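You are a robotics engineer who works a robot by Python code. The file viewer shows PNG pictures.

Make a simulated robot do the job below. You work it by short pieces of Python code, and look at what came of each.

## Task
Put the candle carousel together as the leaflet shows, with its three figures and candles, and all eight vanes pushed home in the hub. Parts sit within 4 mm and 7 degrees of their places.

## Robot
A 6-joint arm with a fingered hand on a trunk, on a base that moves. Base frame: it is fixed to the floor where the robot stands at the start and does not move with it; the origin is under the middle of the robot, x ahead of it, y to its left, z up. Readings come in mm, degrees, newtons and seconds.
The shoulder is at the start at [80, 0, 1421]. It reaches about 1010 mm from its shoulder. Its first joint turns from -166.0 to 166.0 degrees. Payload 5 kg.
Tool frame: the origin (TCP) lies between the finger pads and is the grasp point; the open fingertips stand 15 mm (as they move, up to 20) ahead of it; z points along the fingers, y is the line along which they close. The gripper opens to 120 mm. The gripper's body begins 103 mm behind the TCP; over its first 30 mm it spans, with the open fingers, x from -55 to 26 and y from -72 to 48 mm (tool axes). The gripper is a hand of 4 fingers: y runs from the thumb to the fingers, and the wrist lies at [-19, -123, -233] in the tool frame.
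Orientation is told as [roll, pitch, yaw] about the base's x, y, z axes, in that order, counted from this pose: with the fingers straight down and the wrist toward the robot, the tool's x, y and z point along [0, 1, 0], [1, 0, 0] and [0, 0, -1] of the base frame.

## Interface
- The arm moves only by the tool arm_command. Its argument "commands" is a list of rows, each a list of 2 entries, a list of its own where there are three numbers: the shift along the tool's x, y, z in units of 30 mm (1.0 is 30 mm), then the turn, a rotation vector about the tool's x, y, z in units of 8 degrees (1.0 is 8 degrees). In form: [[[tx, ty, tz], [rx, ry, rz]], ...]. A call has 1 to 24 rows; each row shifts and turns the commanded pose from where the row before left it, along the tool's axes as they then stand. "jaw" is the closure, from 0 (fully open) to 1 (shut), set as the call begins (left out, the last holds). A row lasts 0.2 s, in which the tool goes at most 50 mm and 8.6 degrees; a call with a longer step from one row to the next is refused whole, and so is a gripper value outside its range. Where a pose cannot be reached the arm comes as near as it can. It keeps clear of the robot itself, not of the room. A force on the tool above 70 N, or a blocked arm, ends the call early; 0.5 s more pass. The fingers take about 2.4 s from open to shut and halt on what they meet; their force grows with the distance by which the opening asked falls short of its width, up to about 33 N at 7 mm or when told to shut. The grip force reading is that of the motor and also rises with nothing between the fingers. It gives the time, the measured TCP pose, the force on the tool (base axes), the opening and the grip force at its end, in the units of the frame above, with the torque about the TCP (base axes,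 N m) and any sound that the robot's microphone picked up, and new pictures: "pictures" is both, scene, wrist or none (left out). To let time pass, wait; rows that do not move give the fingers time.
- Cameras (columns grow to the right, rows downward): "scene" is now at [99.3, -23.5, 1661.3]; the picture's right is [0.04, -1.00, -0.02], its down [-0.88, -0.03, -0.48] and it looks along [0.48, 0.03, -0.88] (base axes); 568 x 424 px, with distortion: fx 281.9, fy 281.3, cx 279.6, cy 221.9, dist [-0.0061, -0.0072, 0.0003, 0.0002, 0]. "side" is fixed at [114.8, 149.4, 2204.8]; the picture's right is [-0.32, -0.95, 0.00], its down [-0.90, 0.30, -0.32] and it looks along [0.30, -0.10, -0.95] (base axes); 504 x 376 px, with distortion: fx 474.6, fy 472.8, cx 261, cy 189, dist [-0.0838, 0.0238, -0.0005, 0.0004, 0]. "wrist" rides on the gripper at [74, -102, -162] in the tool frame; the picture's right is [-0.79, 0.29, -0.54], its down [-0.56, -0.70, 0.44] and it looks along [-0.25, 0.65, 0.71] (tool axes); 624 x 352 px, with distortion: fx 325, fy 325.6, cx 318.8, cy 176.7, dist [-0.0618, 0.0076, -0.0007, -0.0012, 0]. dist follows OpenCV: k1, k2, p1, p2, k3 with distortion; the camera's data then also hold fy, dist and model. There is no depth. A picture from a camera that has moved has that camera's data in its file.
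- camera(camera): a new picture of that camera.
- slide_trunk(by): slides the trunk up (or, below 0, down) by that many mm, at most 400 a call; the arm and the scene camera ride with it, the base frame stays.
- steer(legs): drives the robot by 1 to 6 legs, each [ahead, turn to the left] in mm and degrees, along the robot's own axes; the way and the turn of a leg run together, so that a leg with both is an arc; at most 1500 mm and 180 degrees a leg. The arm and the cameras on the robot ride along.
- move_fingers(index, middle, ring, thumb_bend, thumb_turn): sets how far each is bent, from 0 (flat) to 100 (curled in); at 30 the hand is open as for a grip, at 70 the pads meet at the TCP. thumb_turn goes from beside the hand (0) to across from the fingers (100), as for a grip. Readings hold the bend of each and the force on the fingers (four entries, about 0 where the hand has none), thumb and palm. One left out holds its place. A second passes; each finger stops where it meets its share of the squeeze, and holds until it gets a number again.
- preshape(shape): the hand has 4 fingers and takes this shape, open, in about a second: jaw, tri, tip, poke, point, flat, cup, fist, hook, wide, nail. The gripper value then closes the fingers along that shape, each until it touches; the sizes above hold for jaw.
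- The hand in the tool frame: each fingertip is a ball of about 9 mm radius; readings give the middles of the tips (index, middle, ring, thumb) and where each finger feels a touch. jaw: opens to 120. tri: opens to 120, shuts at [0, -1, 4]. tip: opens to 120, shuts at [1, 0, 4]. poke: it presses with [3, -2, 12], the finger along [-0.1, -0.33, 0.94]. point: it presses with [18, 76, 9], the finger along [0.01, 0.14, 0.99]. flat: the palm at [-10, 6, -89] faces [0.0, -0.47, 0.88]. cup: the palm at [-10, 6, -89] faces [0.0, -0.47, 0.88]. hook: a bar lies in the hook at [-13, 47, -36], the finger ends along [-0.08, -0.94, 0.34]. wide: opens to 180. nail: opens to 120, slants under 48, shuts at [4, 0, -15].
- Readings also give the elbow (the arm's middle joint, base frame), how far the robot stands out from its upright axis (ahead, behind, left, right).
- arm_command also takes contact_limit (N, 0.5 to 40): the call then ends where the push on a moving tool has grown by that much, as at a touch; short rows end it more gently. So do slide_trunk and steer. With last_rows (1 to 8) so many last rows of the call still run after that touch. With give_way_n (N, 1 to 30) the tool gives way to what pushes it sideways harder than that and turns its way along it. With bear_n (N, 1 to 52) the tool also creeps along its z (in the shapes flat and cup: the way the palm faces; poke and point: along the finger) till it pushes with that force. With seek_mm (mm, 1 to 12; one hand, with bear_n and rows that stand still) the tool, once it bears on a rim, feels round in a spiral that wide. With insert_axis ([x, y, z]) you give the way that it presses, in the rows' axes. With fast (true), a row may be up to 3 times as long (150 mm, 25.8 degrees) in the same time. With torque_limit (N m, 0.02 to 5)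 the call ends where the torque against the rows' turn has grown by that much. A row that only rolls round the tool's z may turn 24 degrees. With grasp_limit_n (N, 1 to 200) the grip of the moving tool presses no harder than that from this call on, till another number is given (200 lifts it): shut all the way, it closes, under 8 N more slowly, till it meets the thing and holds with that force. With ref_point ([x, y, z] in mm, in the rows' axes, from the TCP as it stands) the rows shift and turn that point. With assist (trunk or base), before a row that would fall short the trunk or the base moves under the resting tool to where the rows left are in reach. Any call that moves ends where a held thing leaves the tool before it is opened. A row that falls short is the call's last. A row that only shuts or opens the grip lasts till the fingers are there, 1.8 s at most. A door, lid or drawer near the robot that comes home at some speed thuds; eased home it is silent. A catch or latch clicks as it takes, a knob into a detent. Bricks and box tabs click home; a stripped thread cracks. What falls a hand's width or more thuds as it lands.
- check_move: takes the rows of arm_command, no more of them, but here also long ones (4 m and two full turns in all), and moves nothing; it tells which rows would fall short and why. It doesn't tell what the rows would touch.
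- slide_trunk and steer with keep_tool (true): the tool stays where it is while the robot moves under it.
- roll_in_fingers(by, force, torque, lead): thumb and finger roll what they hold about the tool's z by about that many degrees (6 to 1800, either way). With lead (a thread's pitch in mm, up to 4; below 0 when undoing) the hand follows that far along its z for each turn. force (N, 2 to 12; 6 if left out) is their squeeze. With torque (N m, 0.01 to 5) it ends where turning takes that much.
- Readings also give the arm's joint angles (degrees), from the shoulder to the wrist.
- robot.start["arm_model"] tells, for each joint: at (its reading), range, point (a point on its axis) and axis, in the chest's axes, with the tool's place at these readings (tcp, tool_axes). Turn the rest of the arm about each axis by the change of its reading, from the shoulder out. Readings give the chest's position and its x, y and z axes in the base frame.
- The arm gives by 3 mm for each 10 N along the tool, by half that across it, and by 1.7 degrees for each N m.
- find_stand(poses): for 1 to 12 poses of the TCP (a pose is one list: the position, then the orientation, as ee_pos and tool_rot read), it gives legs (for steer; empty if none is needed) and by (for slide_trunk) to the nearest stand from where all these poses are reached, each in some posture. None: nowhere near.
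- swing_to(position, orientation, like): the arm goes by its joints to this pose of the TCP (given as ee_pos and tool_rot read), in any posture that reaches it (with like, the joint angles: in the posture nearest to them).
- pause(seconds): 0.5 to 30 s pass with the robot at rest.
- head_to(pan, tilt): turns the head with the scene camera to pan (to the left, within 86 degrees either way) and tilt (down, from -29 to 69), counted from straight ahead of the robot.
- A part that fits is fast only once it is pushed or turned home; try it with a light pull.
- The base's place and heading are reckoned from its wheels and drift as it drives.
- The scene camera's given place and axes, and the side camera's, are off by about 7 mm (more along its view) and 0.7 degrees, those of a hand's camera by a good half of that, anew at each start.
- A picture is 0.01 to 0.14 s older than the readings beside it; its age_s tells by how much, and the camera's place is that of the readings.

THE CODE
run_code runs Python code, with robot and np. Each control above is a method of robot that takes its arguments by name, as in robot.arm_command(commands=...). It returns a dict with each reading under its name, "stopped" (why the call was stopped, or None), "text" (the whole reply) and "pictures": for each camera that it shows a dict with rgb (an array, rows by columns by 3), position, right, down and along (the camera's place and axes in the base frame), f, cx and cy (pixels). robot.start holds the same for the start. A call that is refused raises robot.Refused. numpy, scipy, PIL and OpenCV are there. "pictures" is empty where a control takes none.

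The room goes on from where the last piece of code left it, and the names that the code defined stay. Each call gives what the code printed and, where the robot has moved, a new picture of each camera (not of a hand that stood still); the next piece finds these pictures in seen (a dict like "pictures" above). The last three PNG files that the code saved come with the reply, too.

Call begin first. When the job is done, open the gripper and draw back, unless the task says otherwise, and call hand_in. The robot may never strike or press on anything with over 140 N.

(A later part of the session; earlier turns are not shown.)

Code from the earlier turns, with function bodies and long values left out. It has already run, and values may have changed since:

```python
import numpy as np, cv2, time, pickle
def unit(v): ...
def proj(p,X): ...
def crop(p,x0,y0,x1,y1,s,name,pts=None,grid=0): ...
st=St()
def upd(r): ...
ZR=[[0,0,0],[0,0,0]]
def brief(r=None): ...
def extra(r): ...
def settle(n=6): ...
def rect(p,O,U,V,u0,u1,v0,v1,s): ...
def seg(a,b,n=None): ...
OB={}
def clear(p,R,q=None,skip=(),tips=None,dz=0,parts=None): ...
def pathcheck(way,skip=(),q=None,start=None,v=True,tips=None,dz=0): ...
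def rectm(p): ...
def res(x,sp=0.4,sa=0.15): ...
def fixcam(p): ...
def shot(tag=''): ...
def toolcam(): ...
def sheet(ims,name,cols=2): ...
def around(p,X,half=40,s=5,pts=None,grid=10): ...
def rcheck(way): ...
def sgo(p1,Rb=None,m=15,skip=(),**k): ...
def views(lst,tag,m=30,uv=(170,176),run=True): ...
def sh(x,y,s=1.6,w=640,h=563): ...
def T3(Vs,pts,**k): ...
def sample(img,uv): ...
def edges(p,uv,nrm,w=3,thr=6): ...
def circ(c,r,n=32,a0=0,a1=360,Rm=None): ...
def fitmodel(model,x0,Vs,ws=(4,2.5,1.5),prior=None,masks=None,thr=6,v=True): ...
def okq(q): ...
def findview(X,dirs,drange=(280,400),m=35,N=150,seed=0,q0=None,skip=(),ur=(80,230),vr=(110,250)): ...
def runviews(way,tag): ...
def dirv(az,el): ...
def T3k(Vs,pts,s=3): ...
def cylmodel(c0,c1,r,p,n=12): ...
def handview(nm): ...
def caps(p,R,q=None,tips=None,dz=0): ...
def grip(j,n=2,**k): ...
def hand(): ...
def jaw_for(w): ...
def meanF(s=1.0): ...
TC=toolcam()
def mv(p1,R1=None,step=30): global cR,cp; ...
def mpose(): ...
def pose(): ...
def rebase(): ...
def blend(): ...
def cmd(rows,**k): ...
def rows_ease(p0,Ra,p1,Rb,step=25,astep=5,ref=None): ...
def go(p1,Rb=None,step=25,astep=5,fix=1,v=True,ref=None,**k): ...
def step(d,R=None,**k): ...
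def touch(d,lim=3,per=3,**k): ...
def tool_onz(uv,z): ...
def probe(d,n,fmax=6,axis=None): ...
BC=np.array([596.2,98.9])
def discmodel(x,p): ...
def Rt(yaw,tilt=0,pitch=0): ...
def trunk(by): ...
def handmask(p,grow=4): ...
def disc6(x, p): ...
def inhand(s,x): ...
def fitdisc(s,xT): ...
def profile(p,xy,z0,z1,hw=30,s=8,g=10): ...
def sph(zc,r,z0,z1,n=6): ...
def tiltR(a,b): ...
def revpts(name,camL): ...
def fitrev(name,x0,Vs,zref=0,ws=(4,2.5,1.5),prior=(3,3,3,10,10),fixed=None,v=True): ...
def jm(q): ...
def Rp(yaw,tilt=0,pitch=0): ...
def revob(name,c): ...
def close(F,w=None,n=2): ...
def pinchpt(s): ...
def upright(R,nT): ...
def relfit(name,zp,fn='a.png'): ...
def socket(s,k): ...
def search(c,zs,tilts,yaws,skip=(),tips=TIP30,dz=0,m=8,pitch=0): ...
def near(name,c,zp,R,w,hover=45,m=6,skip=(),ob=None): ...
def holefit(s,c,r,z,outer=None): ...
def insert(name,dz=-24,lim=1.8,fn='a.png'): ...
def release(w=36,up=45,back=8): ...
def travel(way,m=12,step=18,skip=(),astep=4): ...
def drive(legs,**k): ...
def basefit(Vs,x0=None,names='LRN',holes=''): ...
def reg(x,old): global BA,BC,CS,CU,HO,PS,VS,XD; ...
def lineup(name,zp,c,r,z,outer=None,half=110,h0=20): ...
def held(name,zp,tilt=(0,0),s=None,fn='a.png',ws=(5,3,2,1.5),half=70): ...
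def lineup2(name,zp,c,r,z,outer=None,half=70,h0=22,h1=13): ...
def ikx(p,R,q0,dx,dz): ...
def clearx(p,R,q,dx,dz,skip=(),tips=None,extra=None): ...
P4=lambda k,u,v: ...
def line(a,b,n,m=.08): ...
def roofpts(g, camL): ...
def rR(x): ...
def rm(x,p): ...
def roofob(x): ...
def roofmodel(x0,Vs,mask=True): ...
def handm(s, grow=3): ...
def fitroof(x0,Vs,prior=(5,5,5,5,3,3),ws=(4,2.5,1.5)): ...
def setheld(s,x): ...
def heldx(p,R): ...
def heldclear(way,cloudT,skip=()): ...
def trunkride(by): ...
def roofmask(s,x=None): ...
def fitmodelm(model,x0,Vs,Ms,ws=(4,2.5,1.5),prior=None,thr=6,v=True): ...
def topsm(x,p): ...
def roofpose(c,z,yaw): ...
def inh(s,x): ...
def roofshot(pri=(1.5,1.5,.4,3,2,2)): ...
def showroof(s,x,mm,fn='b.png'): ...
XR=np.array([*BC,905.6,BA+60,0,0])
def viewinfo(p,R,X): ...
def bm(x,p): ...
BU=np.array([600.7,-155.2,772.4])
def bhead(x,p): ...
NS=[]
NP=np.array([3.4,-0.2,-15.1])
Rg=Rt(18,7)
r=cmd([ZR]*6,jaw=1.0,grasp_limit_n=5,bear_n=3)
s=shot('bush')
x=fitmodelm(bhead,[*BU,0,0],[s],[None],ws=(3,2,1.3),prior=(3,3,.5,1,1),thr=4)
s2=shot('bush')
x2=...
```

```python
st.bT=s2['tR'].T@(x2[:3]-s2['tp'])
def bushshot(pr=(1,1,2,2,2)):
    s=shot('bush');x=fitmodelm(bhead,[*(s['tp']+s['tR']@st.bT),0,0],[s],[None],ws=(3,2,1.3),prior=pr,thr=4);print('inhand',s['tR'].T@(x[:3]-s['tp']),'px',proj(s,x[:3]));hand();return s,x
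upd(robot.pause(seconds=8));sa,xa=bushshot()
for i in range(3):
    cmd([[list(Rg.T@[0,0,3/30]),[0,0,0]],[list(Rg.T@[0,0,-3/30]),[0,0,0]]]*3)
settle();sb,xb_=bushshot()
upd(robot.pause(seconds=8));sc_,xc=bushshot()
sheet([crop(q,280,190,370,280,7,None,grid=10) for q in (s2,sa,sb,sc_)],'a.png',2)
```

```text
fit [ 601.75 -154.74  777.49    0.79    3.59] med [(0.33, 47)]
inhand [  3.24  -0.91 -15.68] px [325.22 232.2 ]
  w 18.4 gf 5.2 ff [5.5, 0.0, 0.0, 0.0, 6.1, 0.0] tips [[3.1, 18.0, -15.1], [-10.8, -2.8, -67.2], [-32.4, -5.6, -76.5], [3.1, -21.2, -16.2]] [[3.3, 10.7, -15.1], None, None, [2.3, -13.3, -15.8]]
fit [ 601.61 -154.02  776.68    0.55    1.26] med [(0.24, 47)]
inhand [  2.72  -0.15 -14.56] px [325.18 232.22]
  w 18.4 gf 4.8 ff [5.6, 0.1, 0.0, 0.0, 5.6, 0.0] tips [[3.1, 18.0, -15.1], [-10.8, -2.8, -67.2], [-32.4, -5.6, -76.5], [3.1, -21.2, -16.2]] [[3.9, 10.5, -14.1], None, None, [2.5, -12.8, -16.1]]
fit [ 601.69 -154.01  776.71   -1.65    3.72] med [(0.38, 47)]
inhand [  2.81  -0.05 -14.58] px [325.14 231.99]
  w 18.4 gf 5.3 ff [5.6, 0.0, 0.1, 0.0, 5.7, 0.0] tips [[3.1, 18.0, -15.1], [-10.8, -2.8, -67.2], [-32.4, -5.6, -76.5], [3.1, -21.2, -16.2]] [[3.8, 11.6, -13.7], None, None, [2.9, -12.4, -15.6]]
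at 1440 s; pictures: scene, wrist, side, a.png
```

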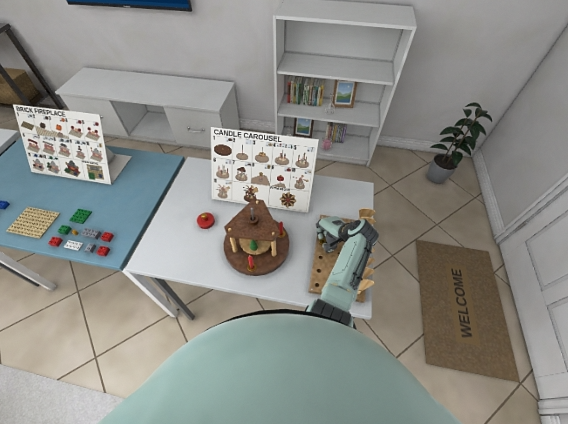

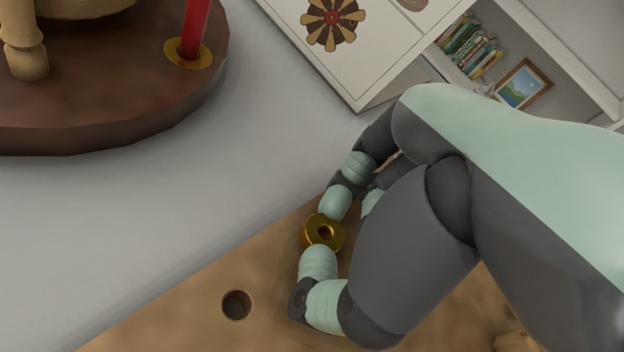

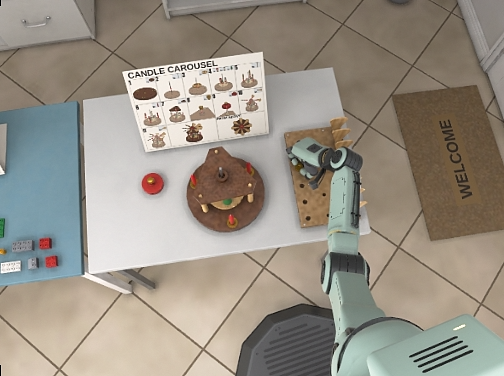

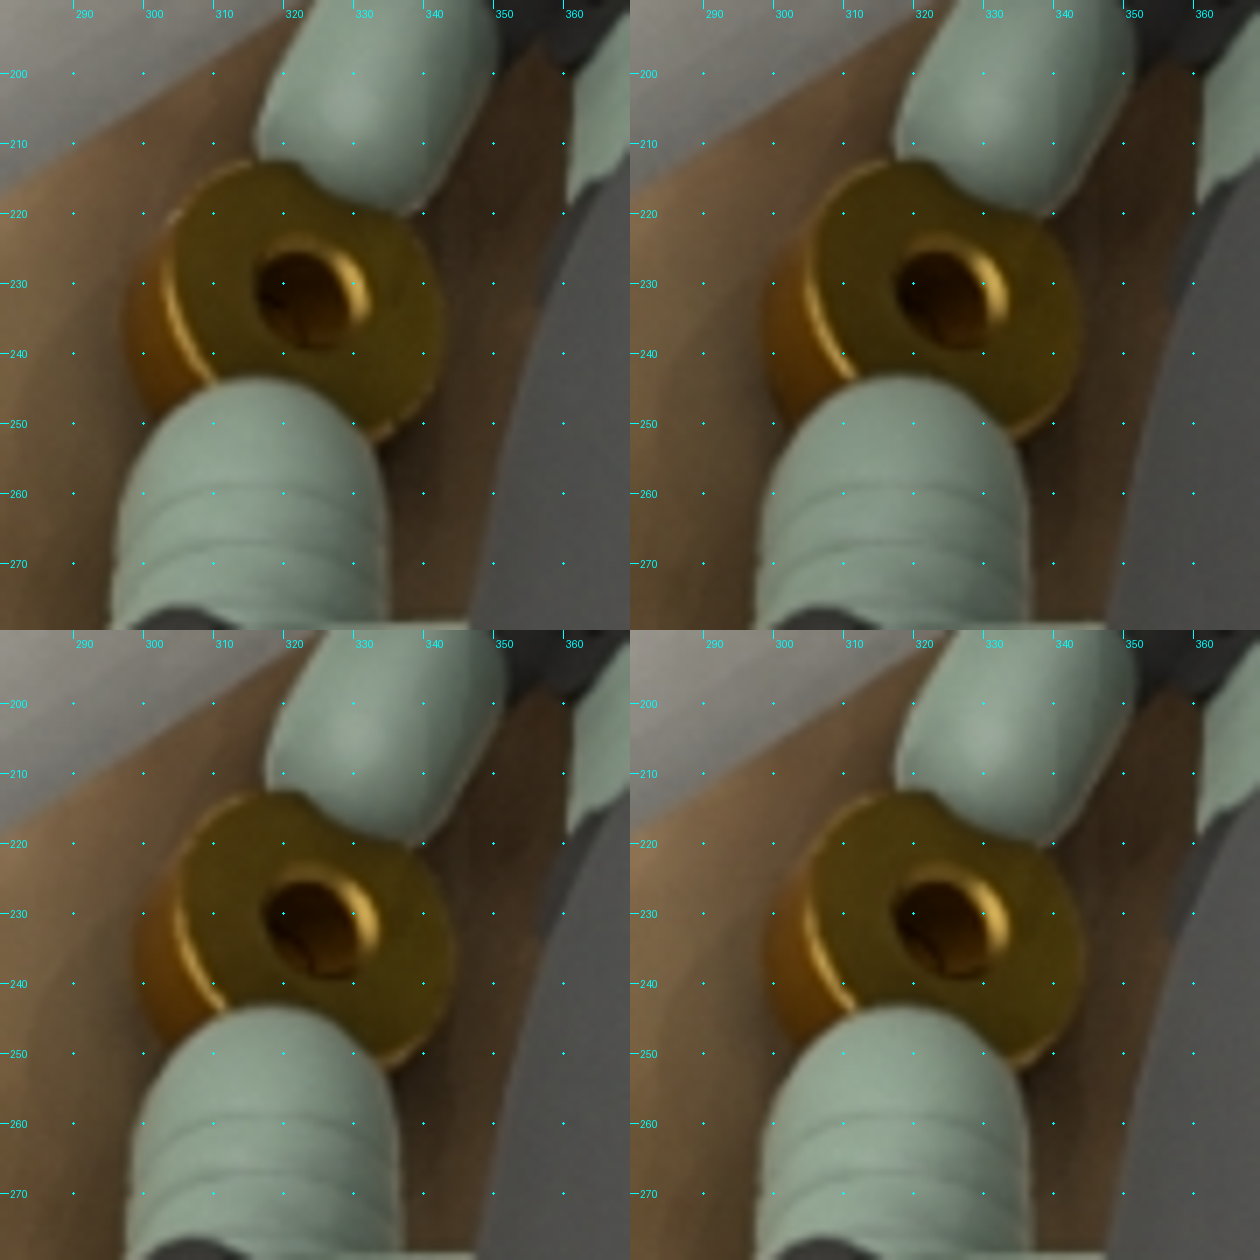

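```python
st.bT=sc_['tR'].T@(xc[:3]-sc_['tp'])
touch([0,0,22],lim=2.5,per=1.5)
s,x=bushshot()
crop(s,255,180,375,300,8,'a.png',grid=10,pts=proj(s,np.vstack([bhead(x,s)[0],circ(x[:3]-[0,0,25],8,24)[0]])))
```

```text
t 1442.9 pos [601.3, -157.4, 783.1] rot [6.9, 0.0, 18.1] F [0.0, 0.1, -0.9] M [-0.05, -0.01, 0.01] w 18.4 gf 4.9 stop: None
   moved [-1.25 -1.65 20.  ] meanF [-0.17  0.03 -0.82]
fit [ 602.85 -155.87  797.33   -2.25    4.22] med [(0.45, 52)]
inhand [  2.56   1.   -13.63] px [325.03 231.3 ]
  w 18.4 gf 4.7 ff [5.6, 0.0, 0.1, 0.0, 5.6, 0.0] tips [[3.1, 18.0, -15.1], [-10.8, -2.8, -67.2], [-32.4, -5.6, -76.5], [3.1, -21.2, -16.2]] [[3.5, 11.4, -15.1], None, None, [2.9, -13.8, -16.0]]
at 1444 s; pictures: scene, wrist, side, a.png
```

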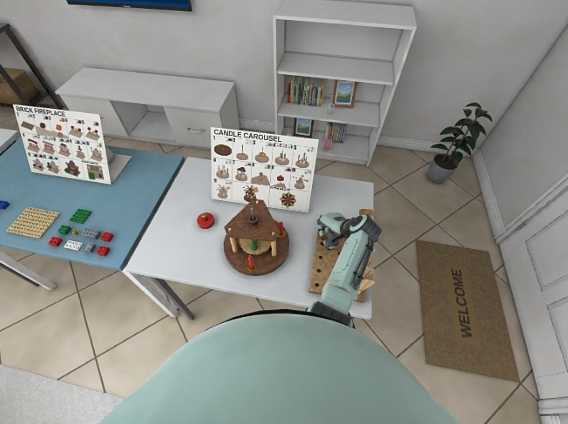

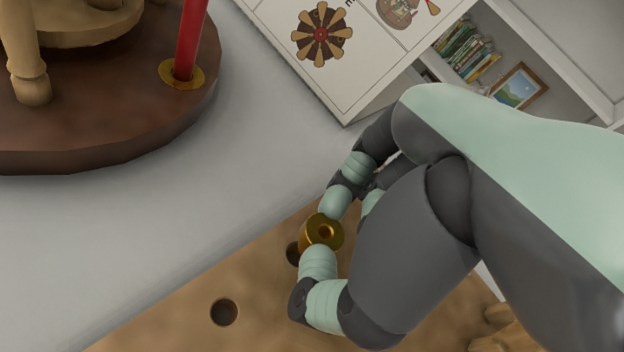

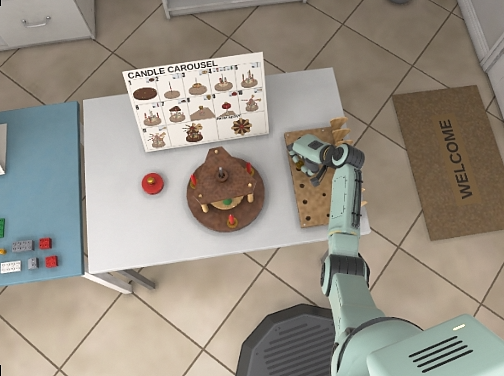

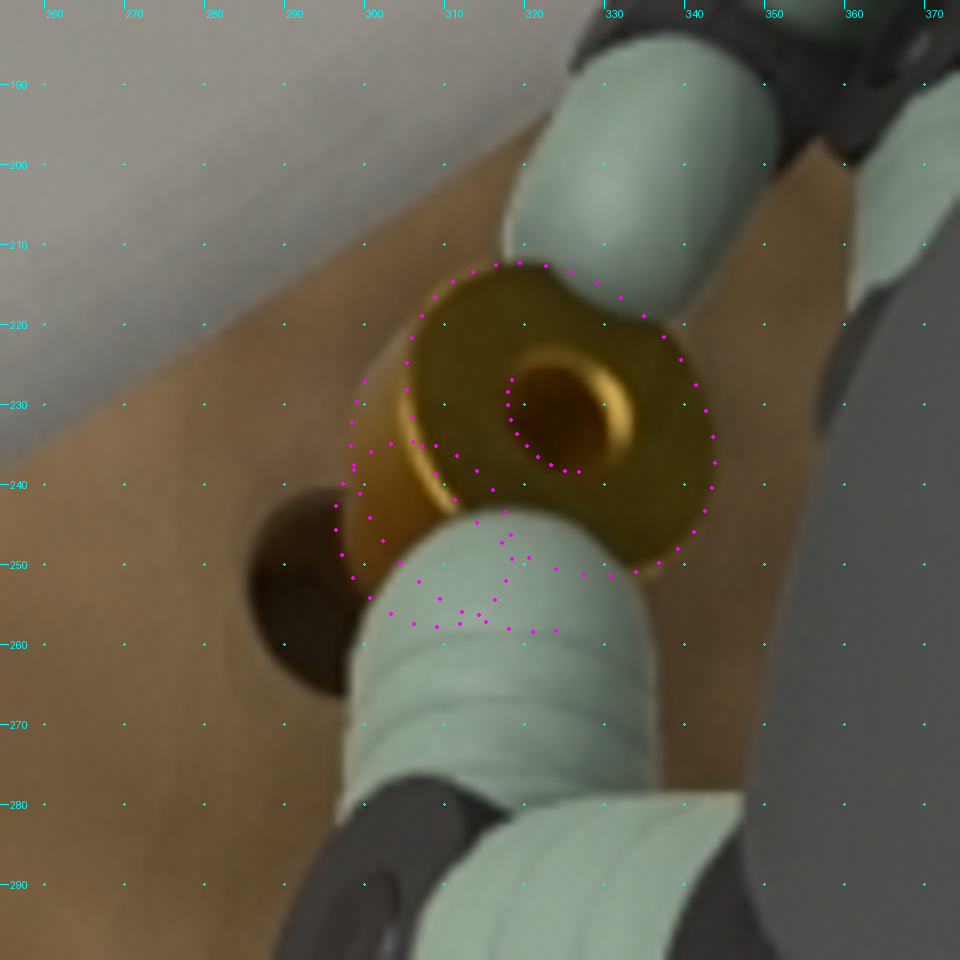

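```python
st.bT=np.array([3.1,-0.5,-15.2]);print(proj(TC,st.bT))
RT=np.r_[BC,980.5]
way=[([602,-150,900],Rg),([600,-120,1020],Rg),(RT+[0,0,24+32]-Rg@st.bT,Rg)]
travel(way,m=15,step=12,astep=3);go(way[-1][0],Rg)
s,x=bushshot(pr=(.5,.5,.5,2,2))
def rodm(x,p):
    v=unit(np.r_[(p['position']-[x[0],x[1],0])[:2],0]);w=np.cross([0,0,1],v);M=[]
    for sg in (1,-1): M.append(line(np.r_[x[:2],932]+w*sg*4,np.r_[x[:2],979]+w*sg*4,14))
    az=np.degrees(np.arctan2(v[1],v[0]));M.append(circ([x[0],x[1],x[2]],3.6,7,az+110,az+270))
    return np.vstack([a[0] for a in M]),np.vstack([a[1] for a in M])
xr=fitmodelm(rodm,RT,[s],[None],ws=(3,2,1.3),prior=(2,2,.3),thr=5)
crop(s,215,190,375,320,6,'a.png',grid=10,pts=proj(s,np.vstack([bhead(x,s)[0],rodm(xr,s)[0],circ([*BC,923.3],17,30)[0]])))
```

```text
[325.13 232.02]
[ 602. -150.  900.] [ 7.  0. 18.] clear (56.6, 'palm', 'vane4') ikerr 0.0 jump 7 [ 25.03  22.45   0.    83.38  29.4  -81.6  -39.38]
[ 600. -120. 1020.] [ 7.  0. 18.] clear (118.9, 'f2', 'vane5') ikerr 0.0 jump 5 [ 22.11  25.95   0.    99.01  28.01 -97.15 -27.91]
[ 598.06   96.38 1021.04] [ 7.  0. 18.] clear (47.0, 'f0', 'rod') ikerr 0.0 jump 3 [ -2.79  20.96   0.   107.38  14.74 -92.94  -8.07]
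t 1457.8 pos [598.0, 96.6, 1019.7] rot [6.9, 0.2, 18.2] F [-0.3, -0.1, -0.4] M [0.0, 0.01, -0.01] w 18.4 gf 5.4 stop: None
t 1458.6 pos [598.0, 96.7, 1019.6] rot [6.9, 0.2, 18.2] F [0.1, -0.2, -0.9] M [-0.03, 0.02, -0.03] w 18.4 gf 4.7 stop: None
fit [ 598.1    98.66 1034.79   -0.42    4.5 ] med [(0.26, 52)]
inhand [  3.07  -0.05 -15.1 ] px [325.28 231.48]
  w 18.4 gf 4.7 ff [5.6, 0.1, 0.0, 0.0, 5.5, 0.0] tips [[3.1, 18.0, -15.1], [-10.8, -2.8, -67.2], [-32.4, -5.6, -76.5], [3.1, -21.2, -16.2]] [[3.7, 11.0, -14.0], None, None, [2.5, -13.0, -15.6]]
fit [598.3   96.3  980.55] med [(0.11, 34)]
at 1459 s; pictures: scene, wrist, side, a.png
```

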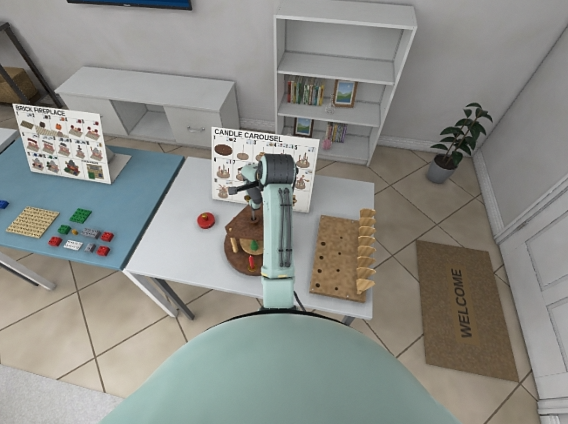

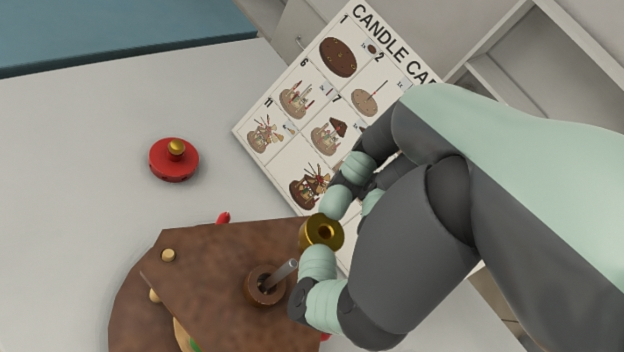

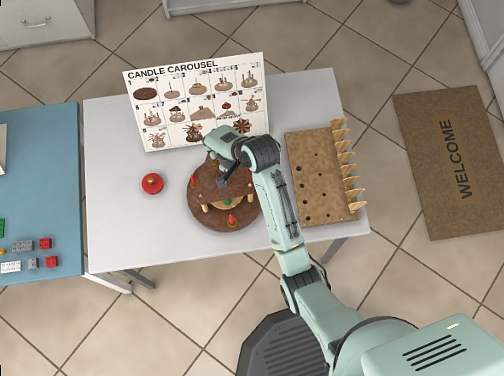

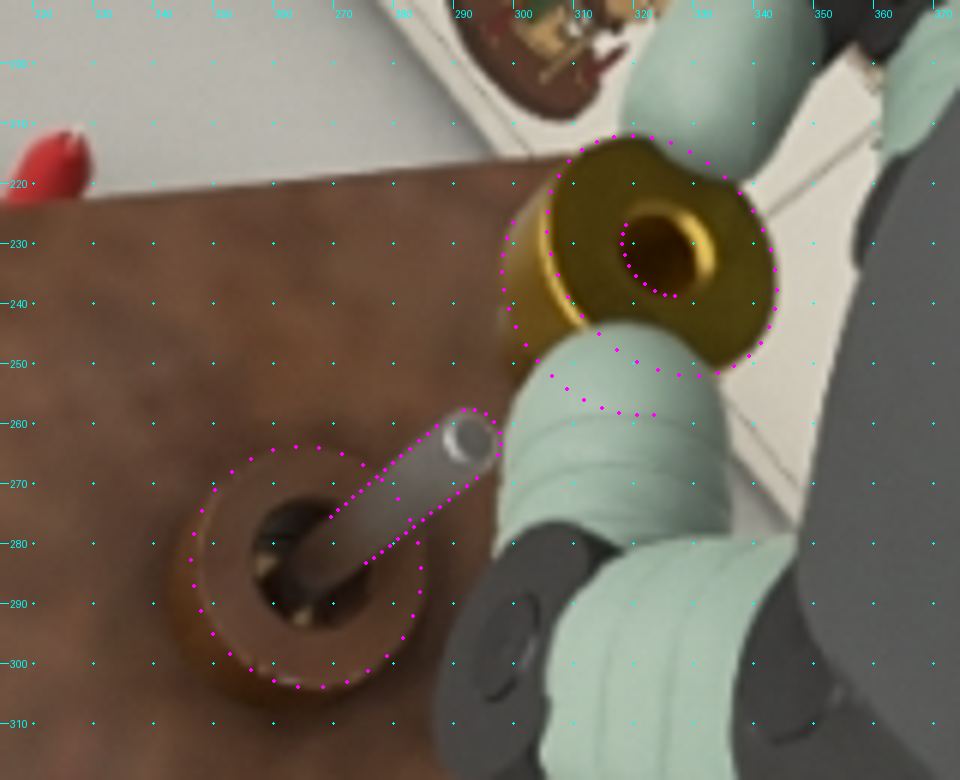

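```python
d=xr[:2]-x[:2];step([d[0],d[1]*.85,-18])
s,x=bushshot(pr=(.3,.3,.3,2,2));bc=s['tp']+s['tR']@st.bT
M=np.ones((352,624),np.uint8);M[:,297:]=0
xr=fitmodelm(rodm,xr,[s],[M],ws=(3,2,1.3),prior=(2,2,.1),thr=5);print(xr-x[:3],xr-bc)
crop(s,215,190,375,320,6,'a.png',grid=10,pts=proj(s,np.vstack([bhead(x,s)[0],rodm(xr,s)[0],circ([*BC,923.3],17,30)[0],seg(x[:3],x[:3]-[0,0,110],23)])))
```

```text
t 1461.2 pos [598.3, 95.9, 1001.2] rot [7.0, 0.4, 18.1] F [0.9, -0.4, -0.2] M [0.0, 0.0, 0.0] w 18.4 gf 4.9 stop: None
fit [ 597.71   97.22 1015.98    0.23    3.85] med [(0.3, 51)]
inhand [  3.    -0.17 -15.19] px [325.4  231.66]
  w 18.4 gf 4.9 ff [5.6, 0.1, 0.0, 0.0, 5.5, 0.1] tips [[3.1, 18.0, -15.1], [-10.8, -2.8, -67.2], [-32.4, -5.6, -76.5], [3.1, -21.2, -16.2]] [[3.5, 11.1, -13.7], None, None, [2.5, -13.2, -15.9]]
fit [596.92  96.98 980.55] med [(0.09, 25)]
[ -0.79  -0.24 -35.43] [ -0.44  -0.23 -35.46]
at 1461 s; pictures: scene, wrist, side, a.png
```

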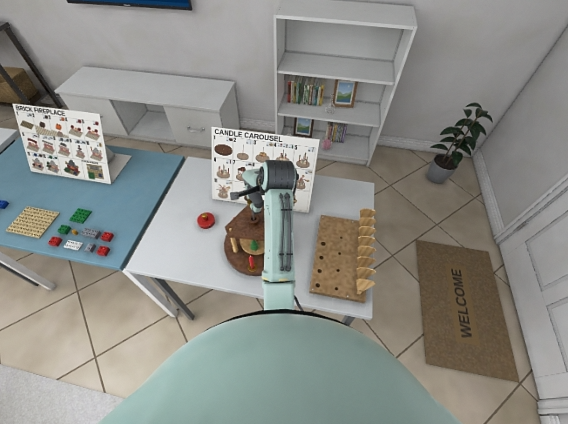

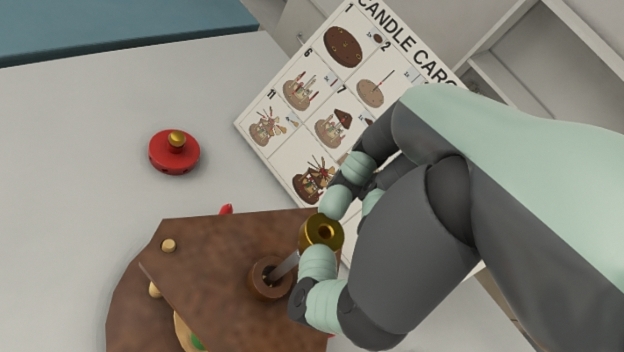

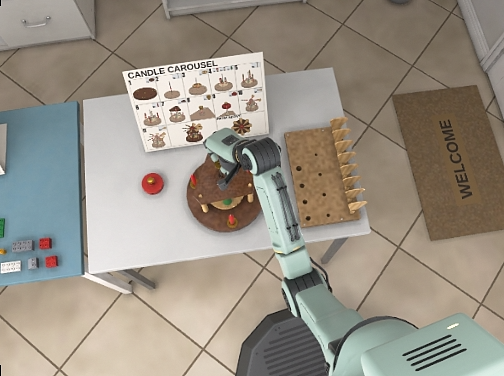

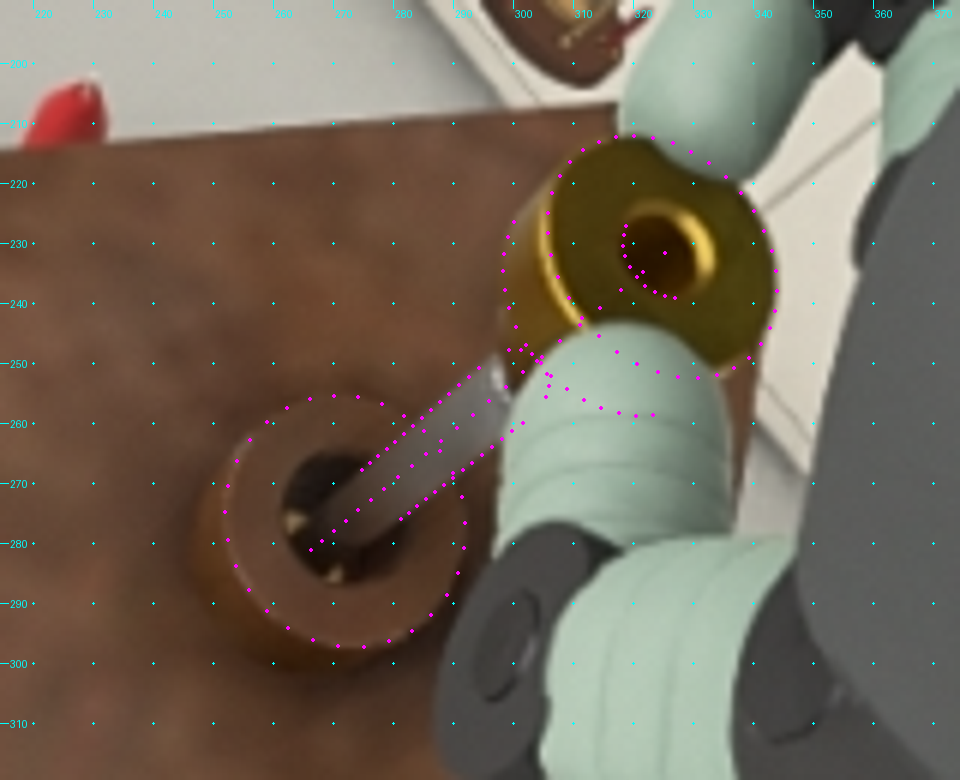

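```python
step([-.4,-.1,-6])
stp=touch([0,0,-24],lim=1.8,per=1)
s,x=bushshot(pr=(.5,.5,.5,2,2));print(x)
crop(s,215,190,375,320,6,'a.png',grid=10,pts=proj(s,np.vstack([bhead(x,s)[0],rodm(xr,s)[0],circ([*BC,923.3],17,30)[0]])))
```

```text
t 1462.5 pos [597.9, 96.1, 995.0] rot [7.0, 0.4, 18.1] F [-0.7, 0.1, -0.7] M [-0.02, 0.03, -0.02] w 18.4 gf 4.9 stop: None
t 1467.6 pos [596.3, 95.5, 970.4] rot [7.0, 0.4, 18.1] F [0.2, -0.4, -0.2] M [0.02, 0.0, -0.01] w 18.4 gf 5.5 stop: None
   moved [ -1.57   0.59 -25.47] meanF [ 0.19  0.07 -0.65]
fit [596.96  96.64 984.59  -3.17   6.2 ] med [(0.36, 47)]
inhand [  2.74   0.82 -13.77] px [324.85 231.33]
  w 18.4 gf 5.2 ff [5.5, 0.0, 0.1, 0.0, 5.5, 0.1] tips [[3.1, 18.0, -15.1], [-10.8, -2.8, -67.2], [-32.4, -5.6, -76.5], [3.1, -21.2, -16.2]] [[4.2, 10.8, -13.7], None, None, [2.6, -12.9, -16.3]]
[596.96  96.64 984.59  -3.17   6.2 ]
at 1469 s; pictures: scene, wrist, side, a.png
```

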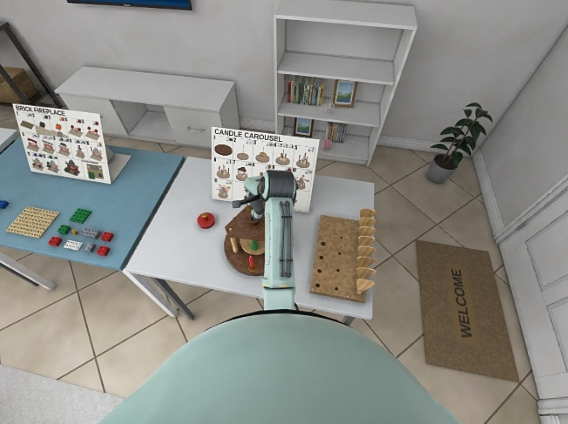

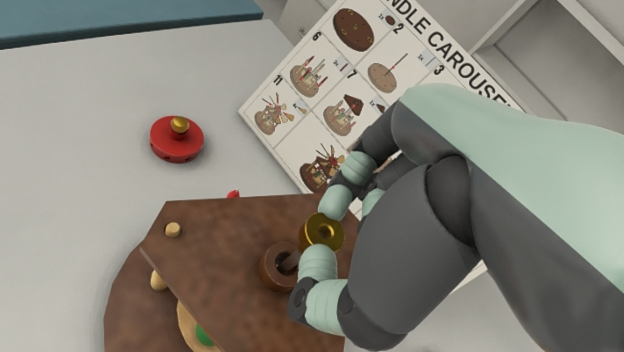

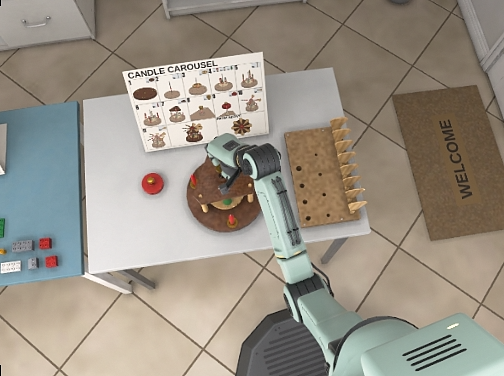

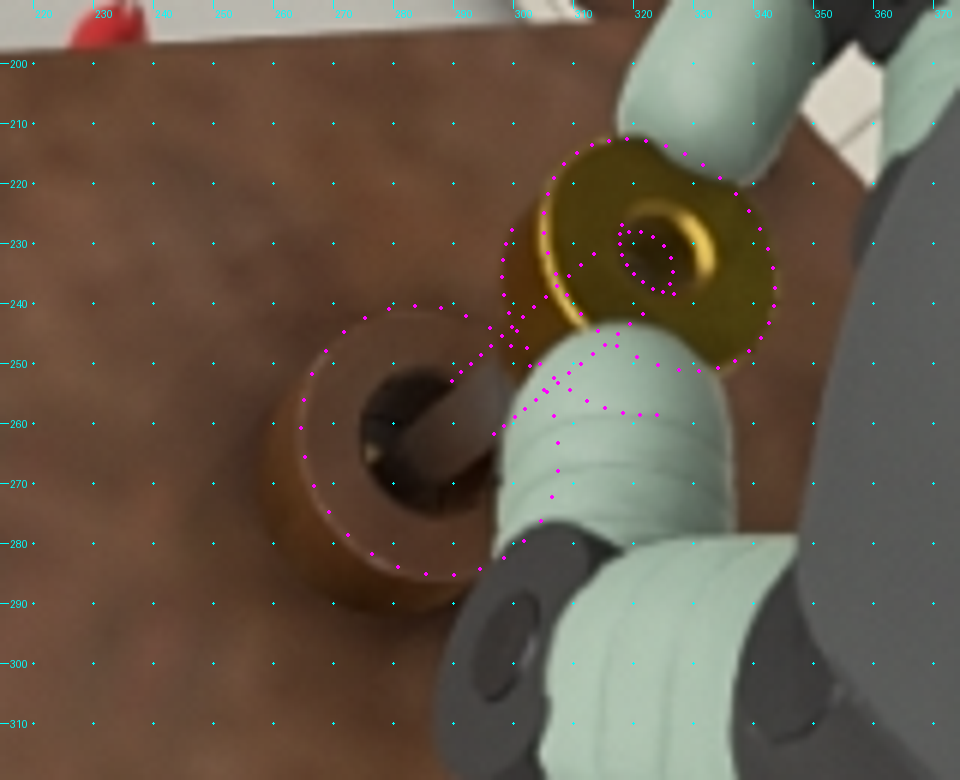

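```python
stp=touch([0.3,0.5,-30],lim=1.8,per=1.3)
s,x=bushshot(pr=(.3,.3,.3,2,2));bc=s['tp']+s['tR']@st.bT
xo,mm=fitroof(XR,[s],prior=(3,3,.1,1,.1,.1));print(xo[:3]-bc)
crop(s,215,190,375,320,6,'a.png',grid=10,pts=proj(s,np.vstack([bhead(x,s)[0],mm(s)])))
```

```text
t 1473.6 pos [598.3, 96.6, 942.7] rot [7.0, 0.4, 18.2] F [0.0, 0.7, -1.1] M [0.02, 0.02, 0.03] w 18.4 gf 5.0 stop: None
   moved [  0.43   1.69 -29.27] meanF [ 0.05 -0.09 -0.62]
fit [597.5   98.18 957.21   0.6    4.65] med [(0.43, 36)]
inhand [  2.92  -0.15 -14.59] px [324.95 232.02]
  w 18.4 gf 5.1 ff [5.5, 0.0, 0.0, 0.1, 5.6, 0.0] tips [[3.1, 18.0, -15.1], [-10.8, -2.8, -67.2], [-32.4, -5.6, -76.5], [3.1, -21.2, -16.2]] [[4.2, 11.2, -13.8], None, None, [2.8, -13.5, -15.0]]
fit [597.18  96.78 905.82 114.37   0.39  -0.08] med [0.23]
[  0.04  -1.38 -52.02]
at 1475 s; pictures: scene, wrist, side, a.png
```

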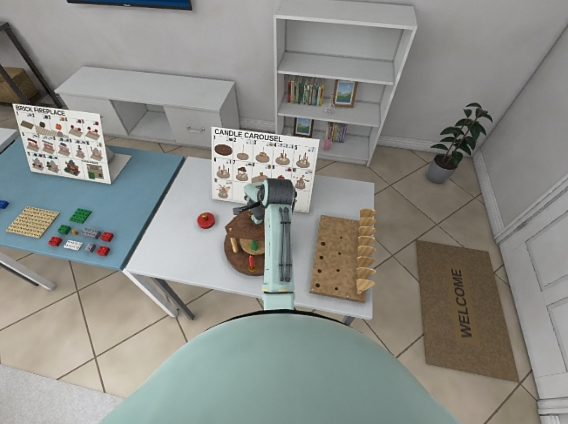

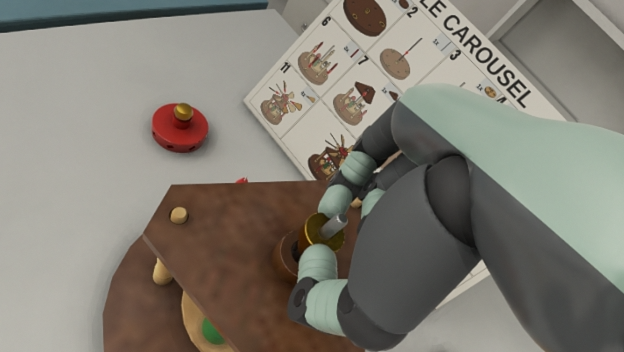

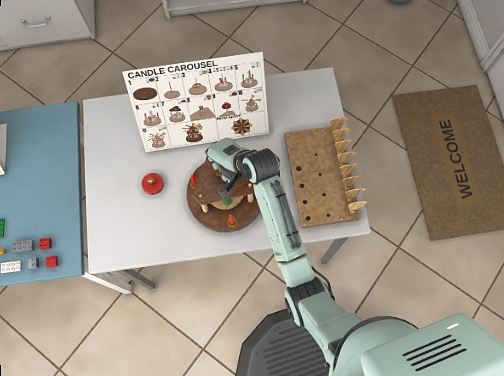

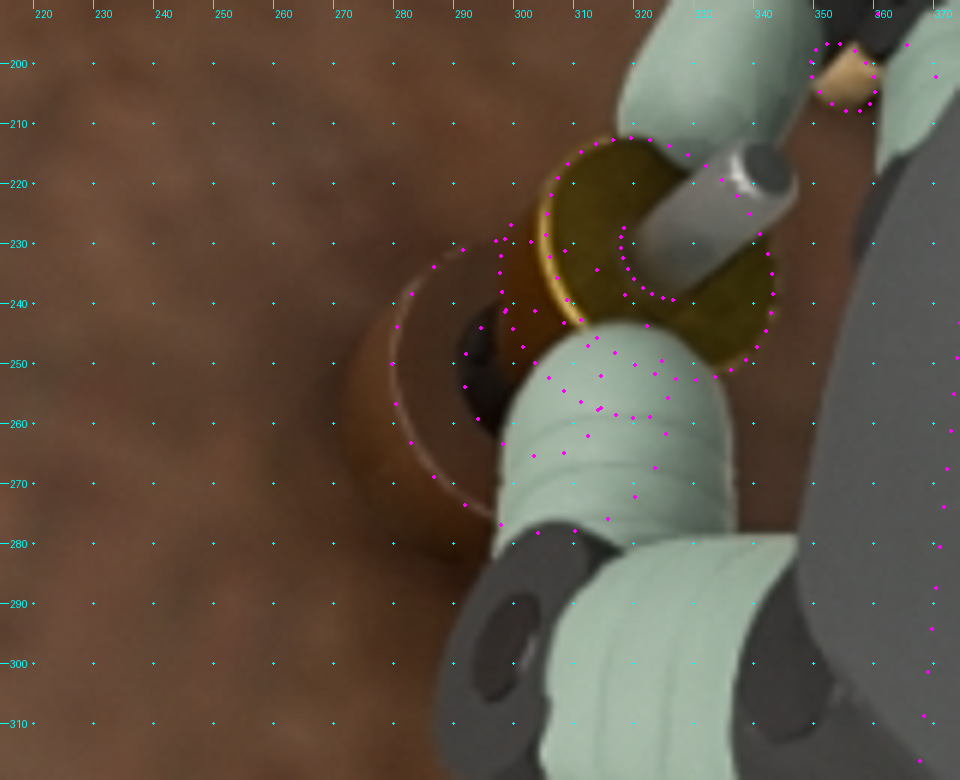

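```python
step([0,-1.0,-4])
stp=touch([0,0,-24],lim=2.2,per=1)
s,x=bushshot(pr=(.5,.5,.5,2,2));bc=s['tp']+s['tR']@st.bT;print(bc)
xo,mm=fitroof(XR,[s],prior=(3,3,.1,1,.1,.1));print(xo[:3]-bc)
crop(s,215,170,395,320,6,'a.png',grid=10,pts=proj(s,np.vstack([bhead(x,s)[0],mm(s)])))
```

```text
t 1475.8 pos [597.9, 97.9, 939.0] rot [7.0, 0.4, 18.2] F [-0.9, -0.9, -0.1] M [0.0, -0.02, 0.0] w 18.4 gf 4.8 stop: None
   >> stopped in row 23: the force on the tool changed by as much as was asked; the commanded pose now lies on the row's line, as far along as the tool got
t 1480.9 pos [596.4, 95.8, 918.7] rot [7.0, 0.4, 18.2] F [1.0, -0.2, 0.4] M [0.0, 0.01, 0.02] w 18.8 gf 4.5 stop: stopped in row 23: the force on the tool changed by as much as was asked; the commanded pose now lies on the row's line, as far along as the tool got
   moved [ -1.71   0.61 -19.48] meanF [ 0.4  -0.13  0.08]
fit [595.92  97.12 933.6    0.78   0.71] med [(0.24, 44)]
inhand [  3.33  -0.63 -15.28] px [324.85 231.96]
  w 18.8 gf 5.0 ff [5.9, 0.1, 0.0, 0.0, 5.6, 0.0] tips [[3.1, 18.0, -15.1], [-10.8, -2.8, -67.2], [-32.4, -5.6, -76.5], [3.1, -21.2, -16.2]] [[4.4, 10.9, -14.0], None, None, [3.3, -12.8, -15.9]]
[596.1   96.96 933.49]
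fit [594.74  96.24 907.64 114.56   0.21  -0.02] med [0.14]
[ -1.36  -0.72 -25.85]
at 1482 s; pictures: scene, wrist, side, a.png
```

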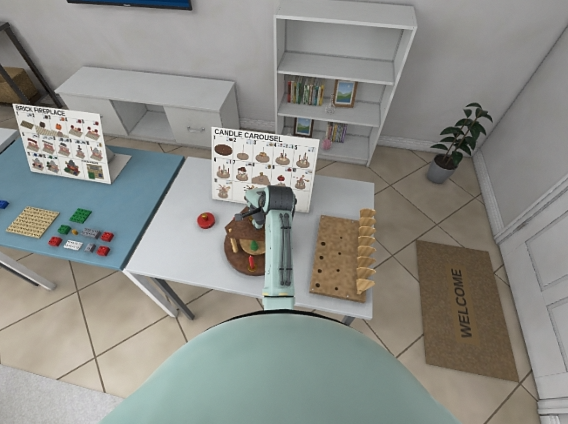

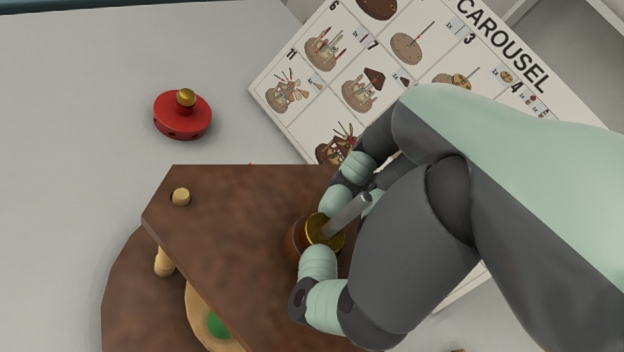

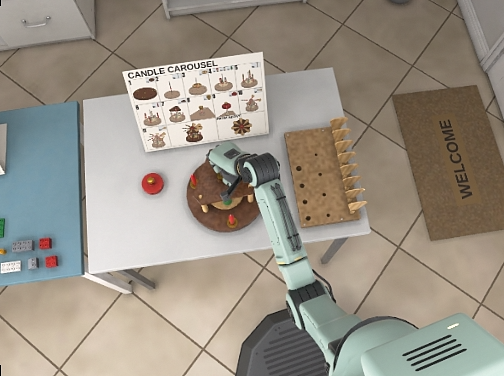

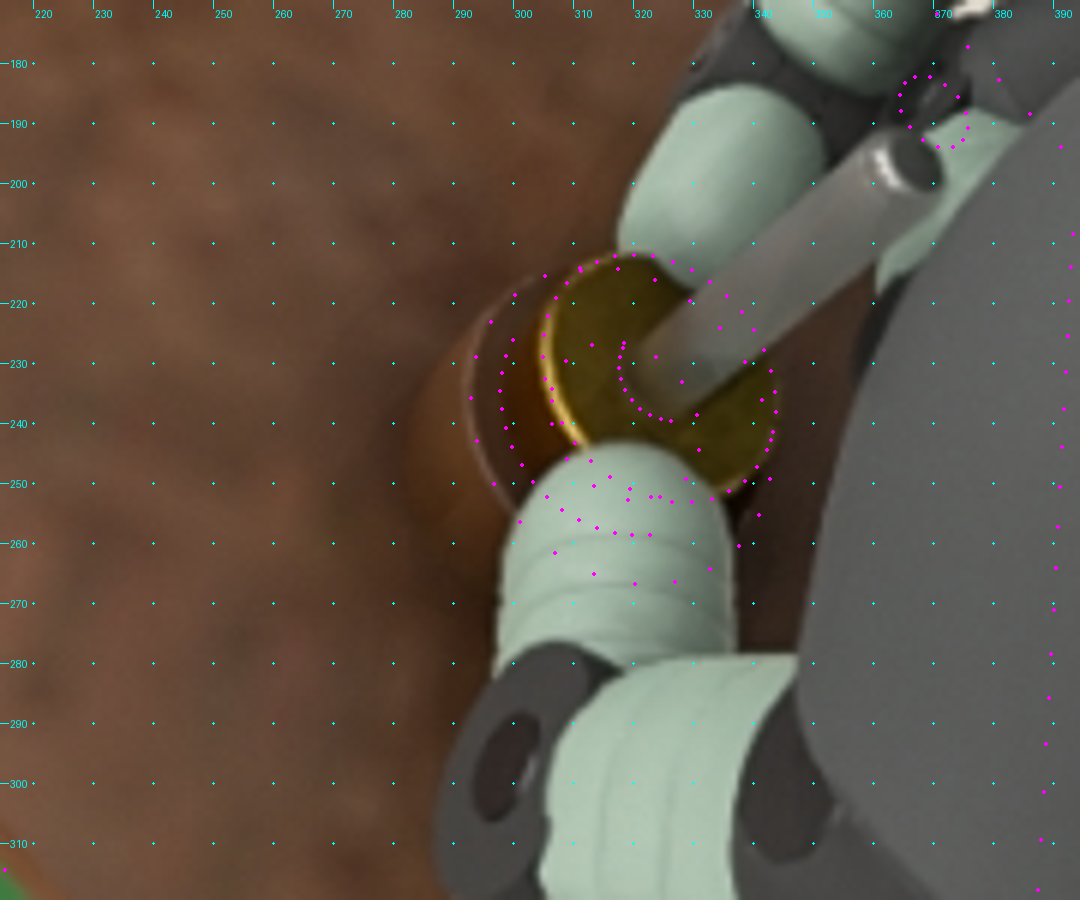

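```python
step([0.6,0.2,0.3],v=False)
grip(0.68,n=3)
p,R=pose();go(p+R@[-2,0,0]+[0,0,95],step=7,fix=0)
OB['bush']=circ([*BC,933],13,12)[0]
s=shot('bushon');x=fitmodelm(bhead,[*BC,933.3,0,0],[s],[None],ws=(3,2,1.3),prior=(3,3,.3,.1,.1),thr=4)
xo,mm=fitroof(XR,[s],prior=(3,3,.3,1,.3,.3))
crop(s,100,170,395,350,5,'a.png',grid=10,pts=proj(s,np.vstack([bhead(x,s)[0],mm(s)])))
```

```text
w 38.6 gf 0.1 ff [0.0, 0.1, 0.0, 0.0, 0.0, 0.1] tips [[2.6, 28.5, -14.2], [-11.3, -4.0, -56.2], [-32.8, -8.3, -65.6], [3.1, -28.6, -16.2]] 
t 1490.3 pos [598.4, 94.1, 1012.2] rot [7.1, 0.4, 18.0] F [0.0, -0.6, 0.6] M [-0.02, 0.0, 0.02] w 38.6 gf 0.2 stop: None
fit [596.66  96.88 933.44  -0.01  -0.04] med [(0.2, 57)]
fit [596.6   96.44 905.7  114.34   0.38   0.19] med [0.24]
at 1490 s; pictures: scene, wrist, side, a.png
```

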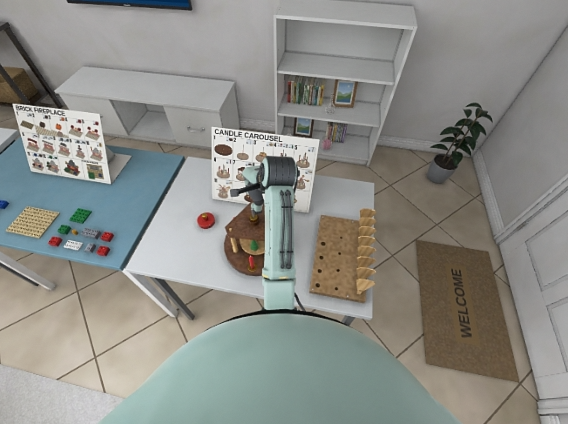

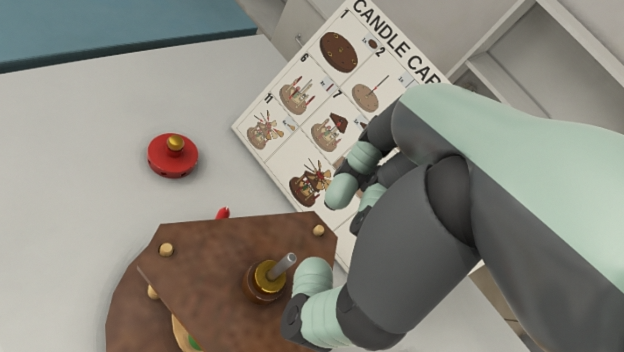

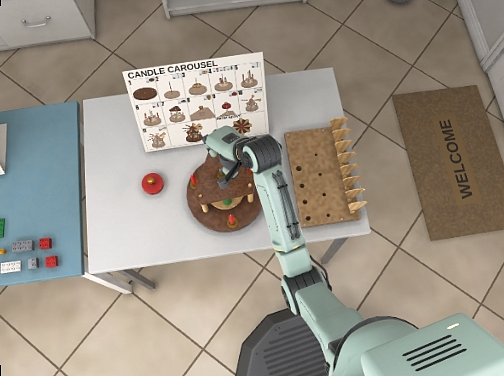

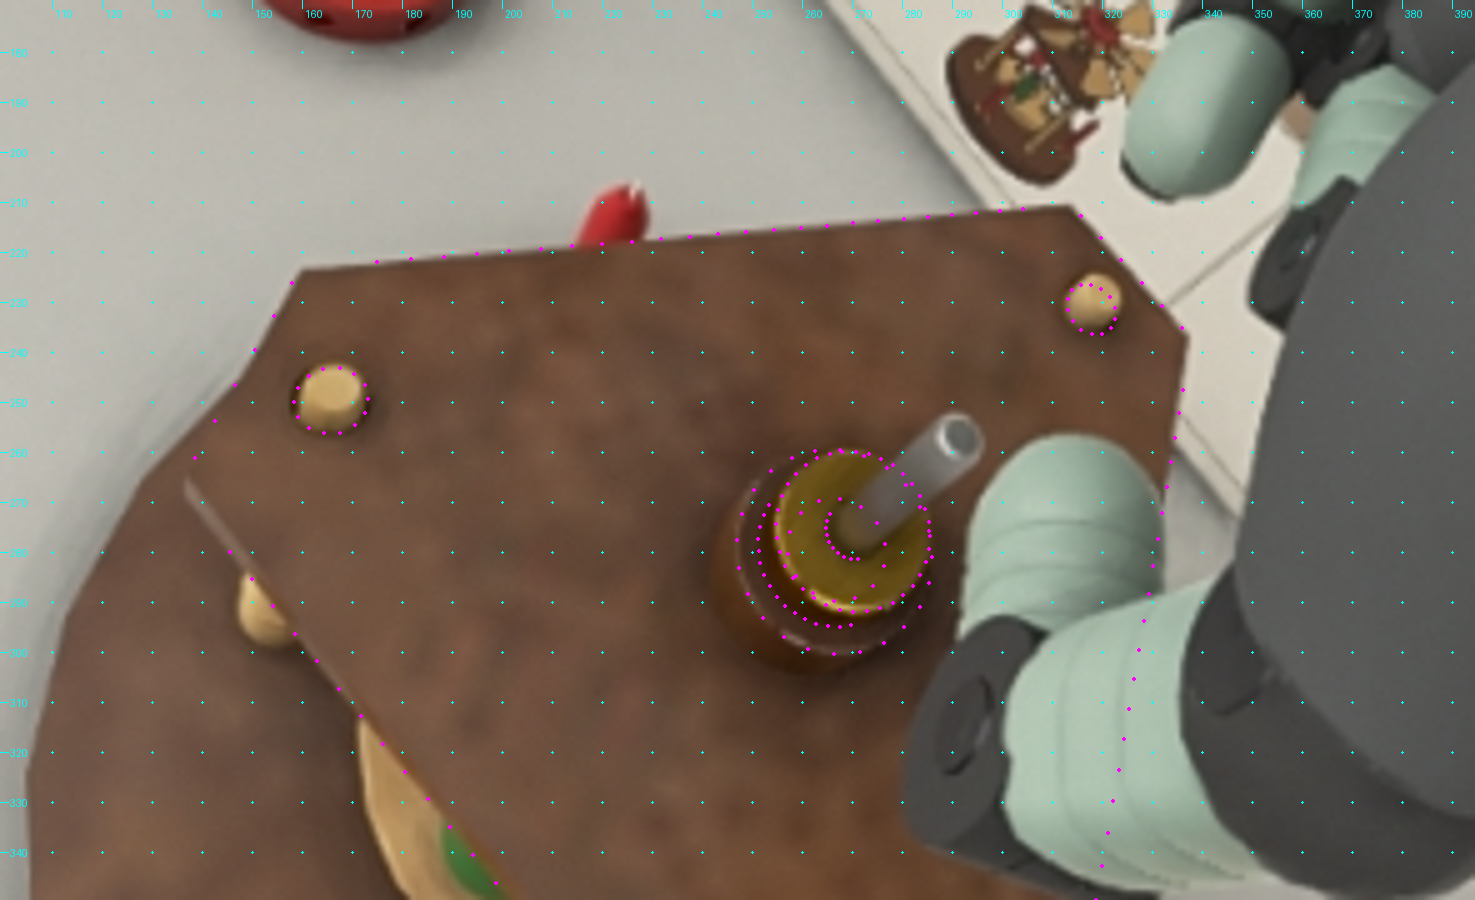

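```python
HB=np.r_[OB['hub'].mean(0)[:2],755];print(HB)
upd(robot.preshape(shape='tip'));grip(jaw_for(30))
travel([([600,200,1020],Rt(5,0)),([640,330,940],Rt(0,0))],m=20)
way=findview(HB,[dirv(20,60),dirv(10,30),dirv(-35,28),dirv(50,28)],drange=(185,250),m=22,N=500,ur=(130,280),vr=(100,260))
```

```text
[708.46 313.05 755.  ]
  w 30.9 gf 0.1 ff [0.0, 0.0, 0.1, 0.0, 0.0, 0.0] tips [[0.5, 24.0, 5.2], [-11.1, -3.6, -54.6], [-33.4, -8.4, -66.0], [-0.4, -25.8, 4.7]] 
[ 600.  200. 1020.] [0. 0. 5.] clear (30.8, 'th', 'rod') ikerr 0.0 jump 6 [-21.34  22.83   0.   105.19  -9.61 -91.53  12.32]
[640. 330. 940.] [0. 0. 0.] clear (87.7, 'th', 'roof') ikerr 0.0 jump 6 [-32.99  31.78   0.    75.61 -19.78 -75.3   31.92]
t 1500.9 pos [641.4, 332.9, 938.6] rot [0.2, -0.1, -0.4] F [0.4, 0.2, 1.4] M [0.04, 0.03, 0.01] w 30.9 gf 0.1 stop: None
view [ 0.47  0.17 -0.87] [742.9  221.93 818.09] [-11.26  -3.67  23.43] (36.6, 'th', 'candL') [-18.92  39.01   0.    40.67  -9.44 -37.83  -3.31]
view [ 0.85  0.15 -0.5 ] [726.11 268.09 807.62] [-45.08  -4.93  53.54] (26.1, 'f0', 'hub') [-27.05  30.75   0.    43.6  -39.39 -19.44 -10.31]
none for [ 0.72 -0.51 -0.47] 0
none for [ 0.57  0.68 -0.47] 0
at 1501 s; pictures: scene, wrist, side
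```

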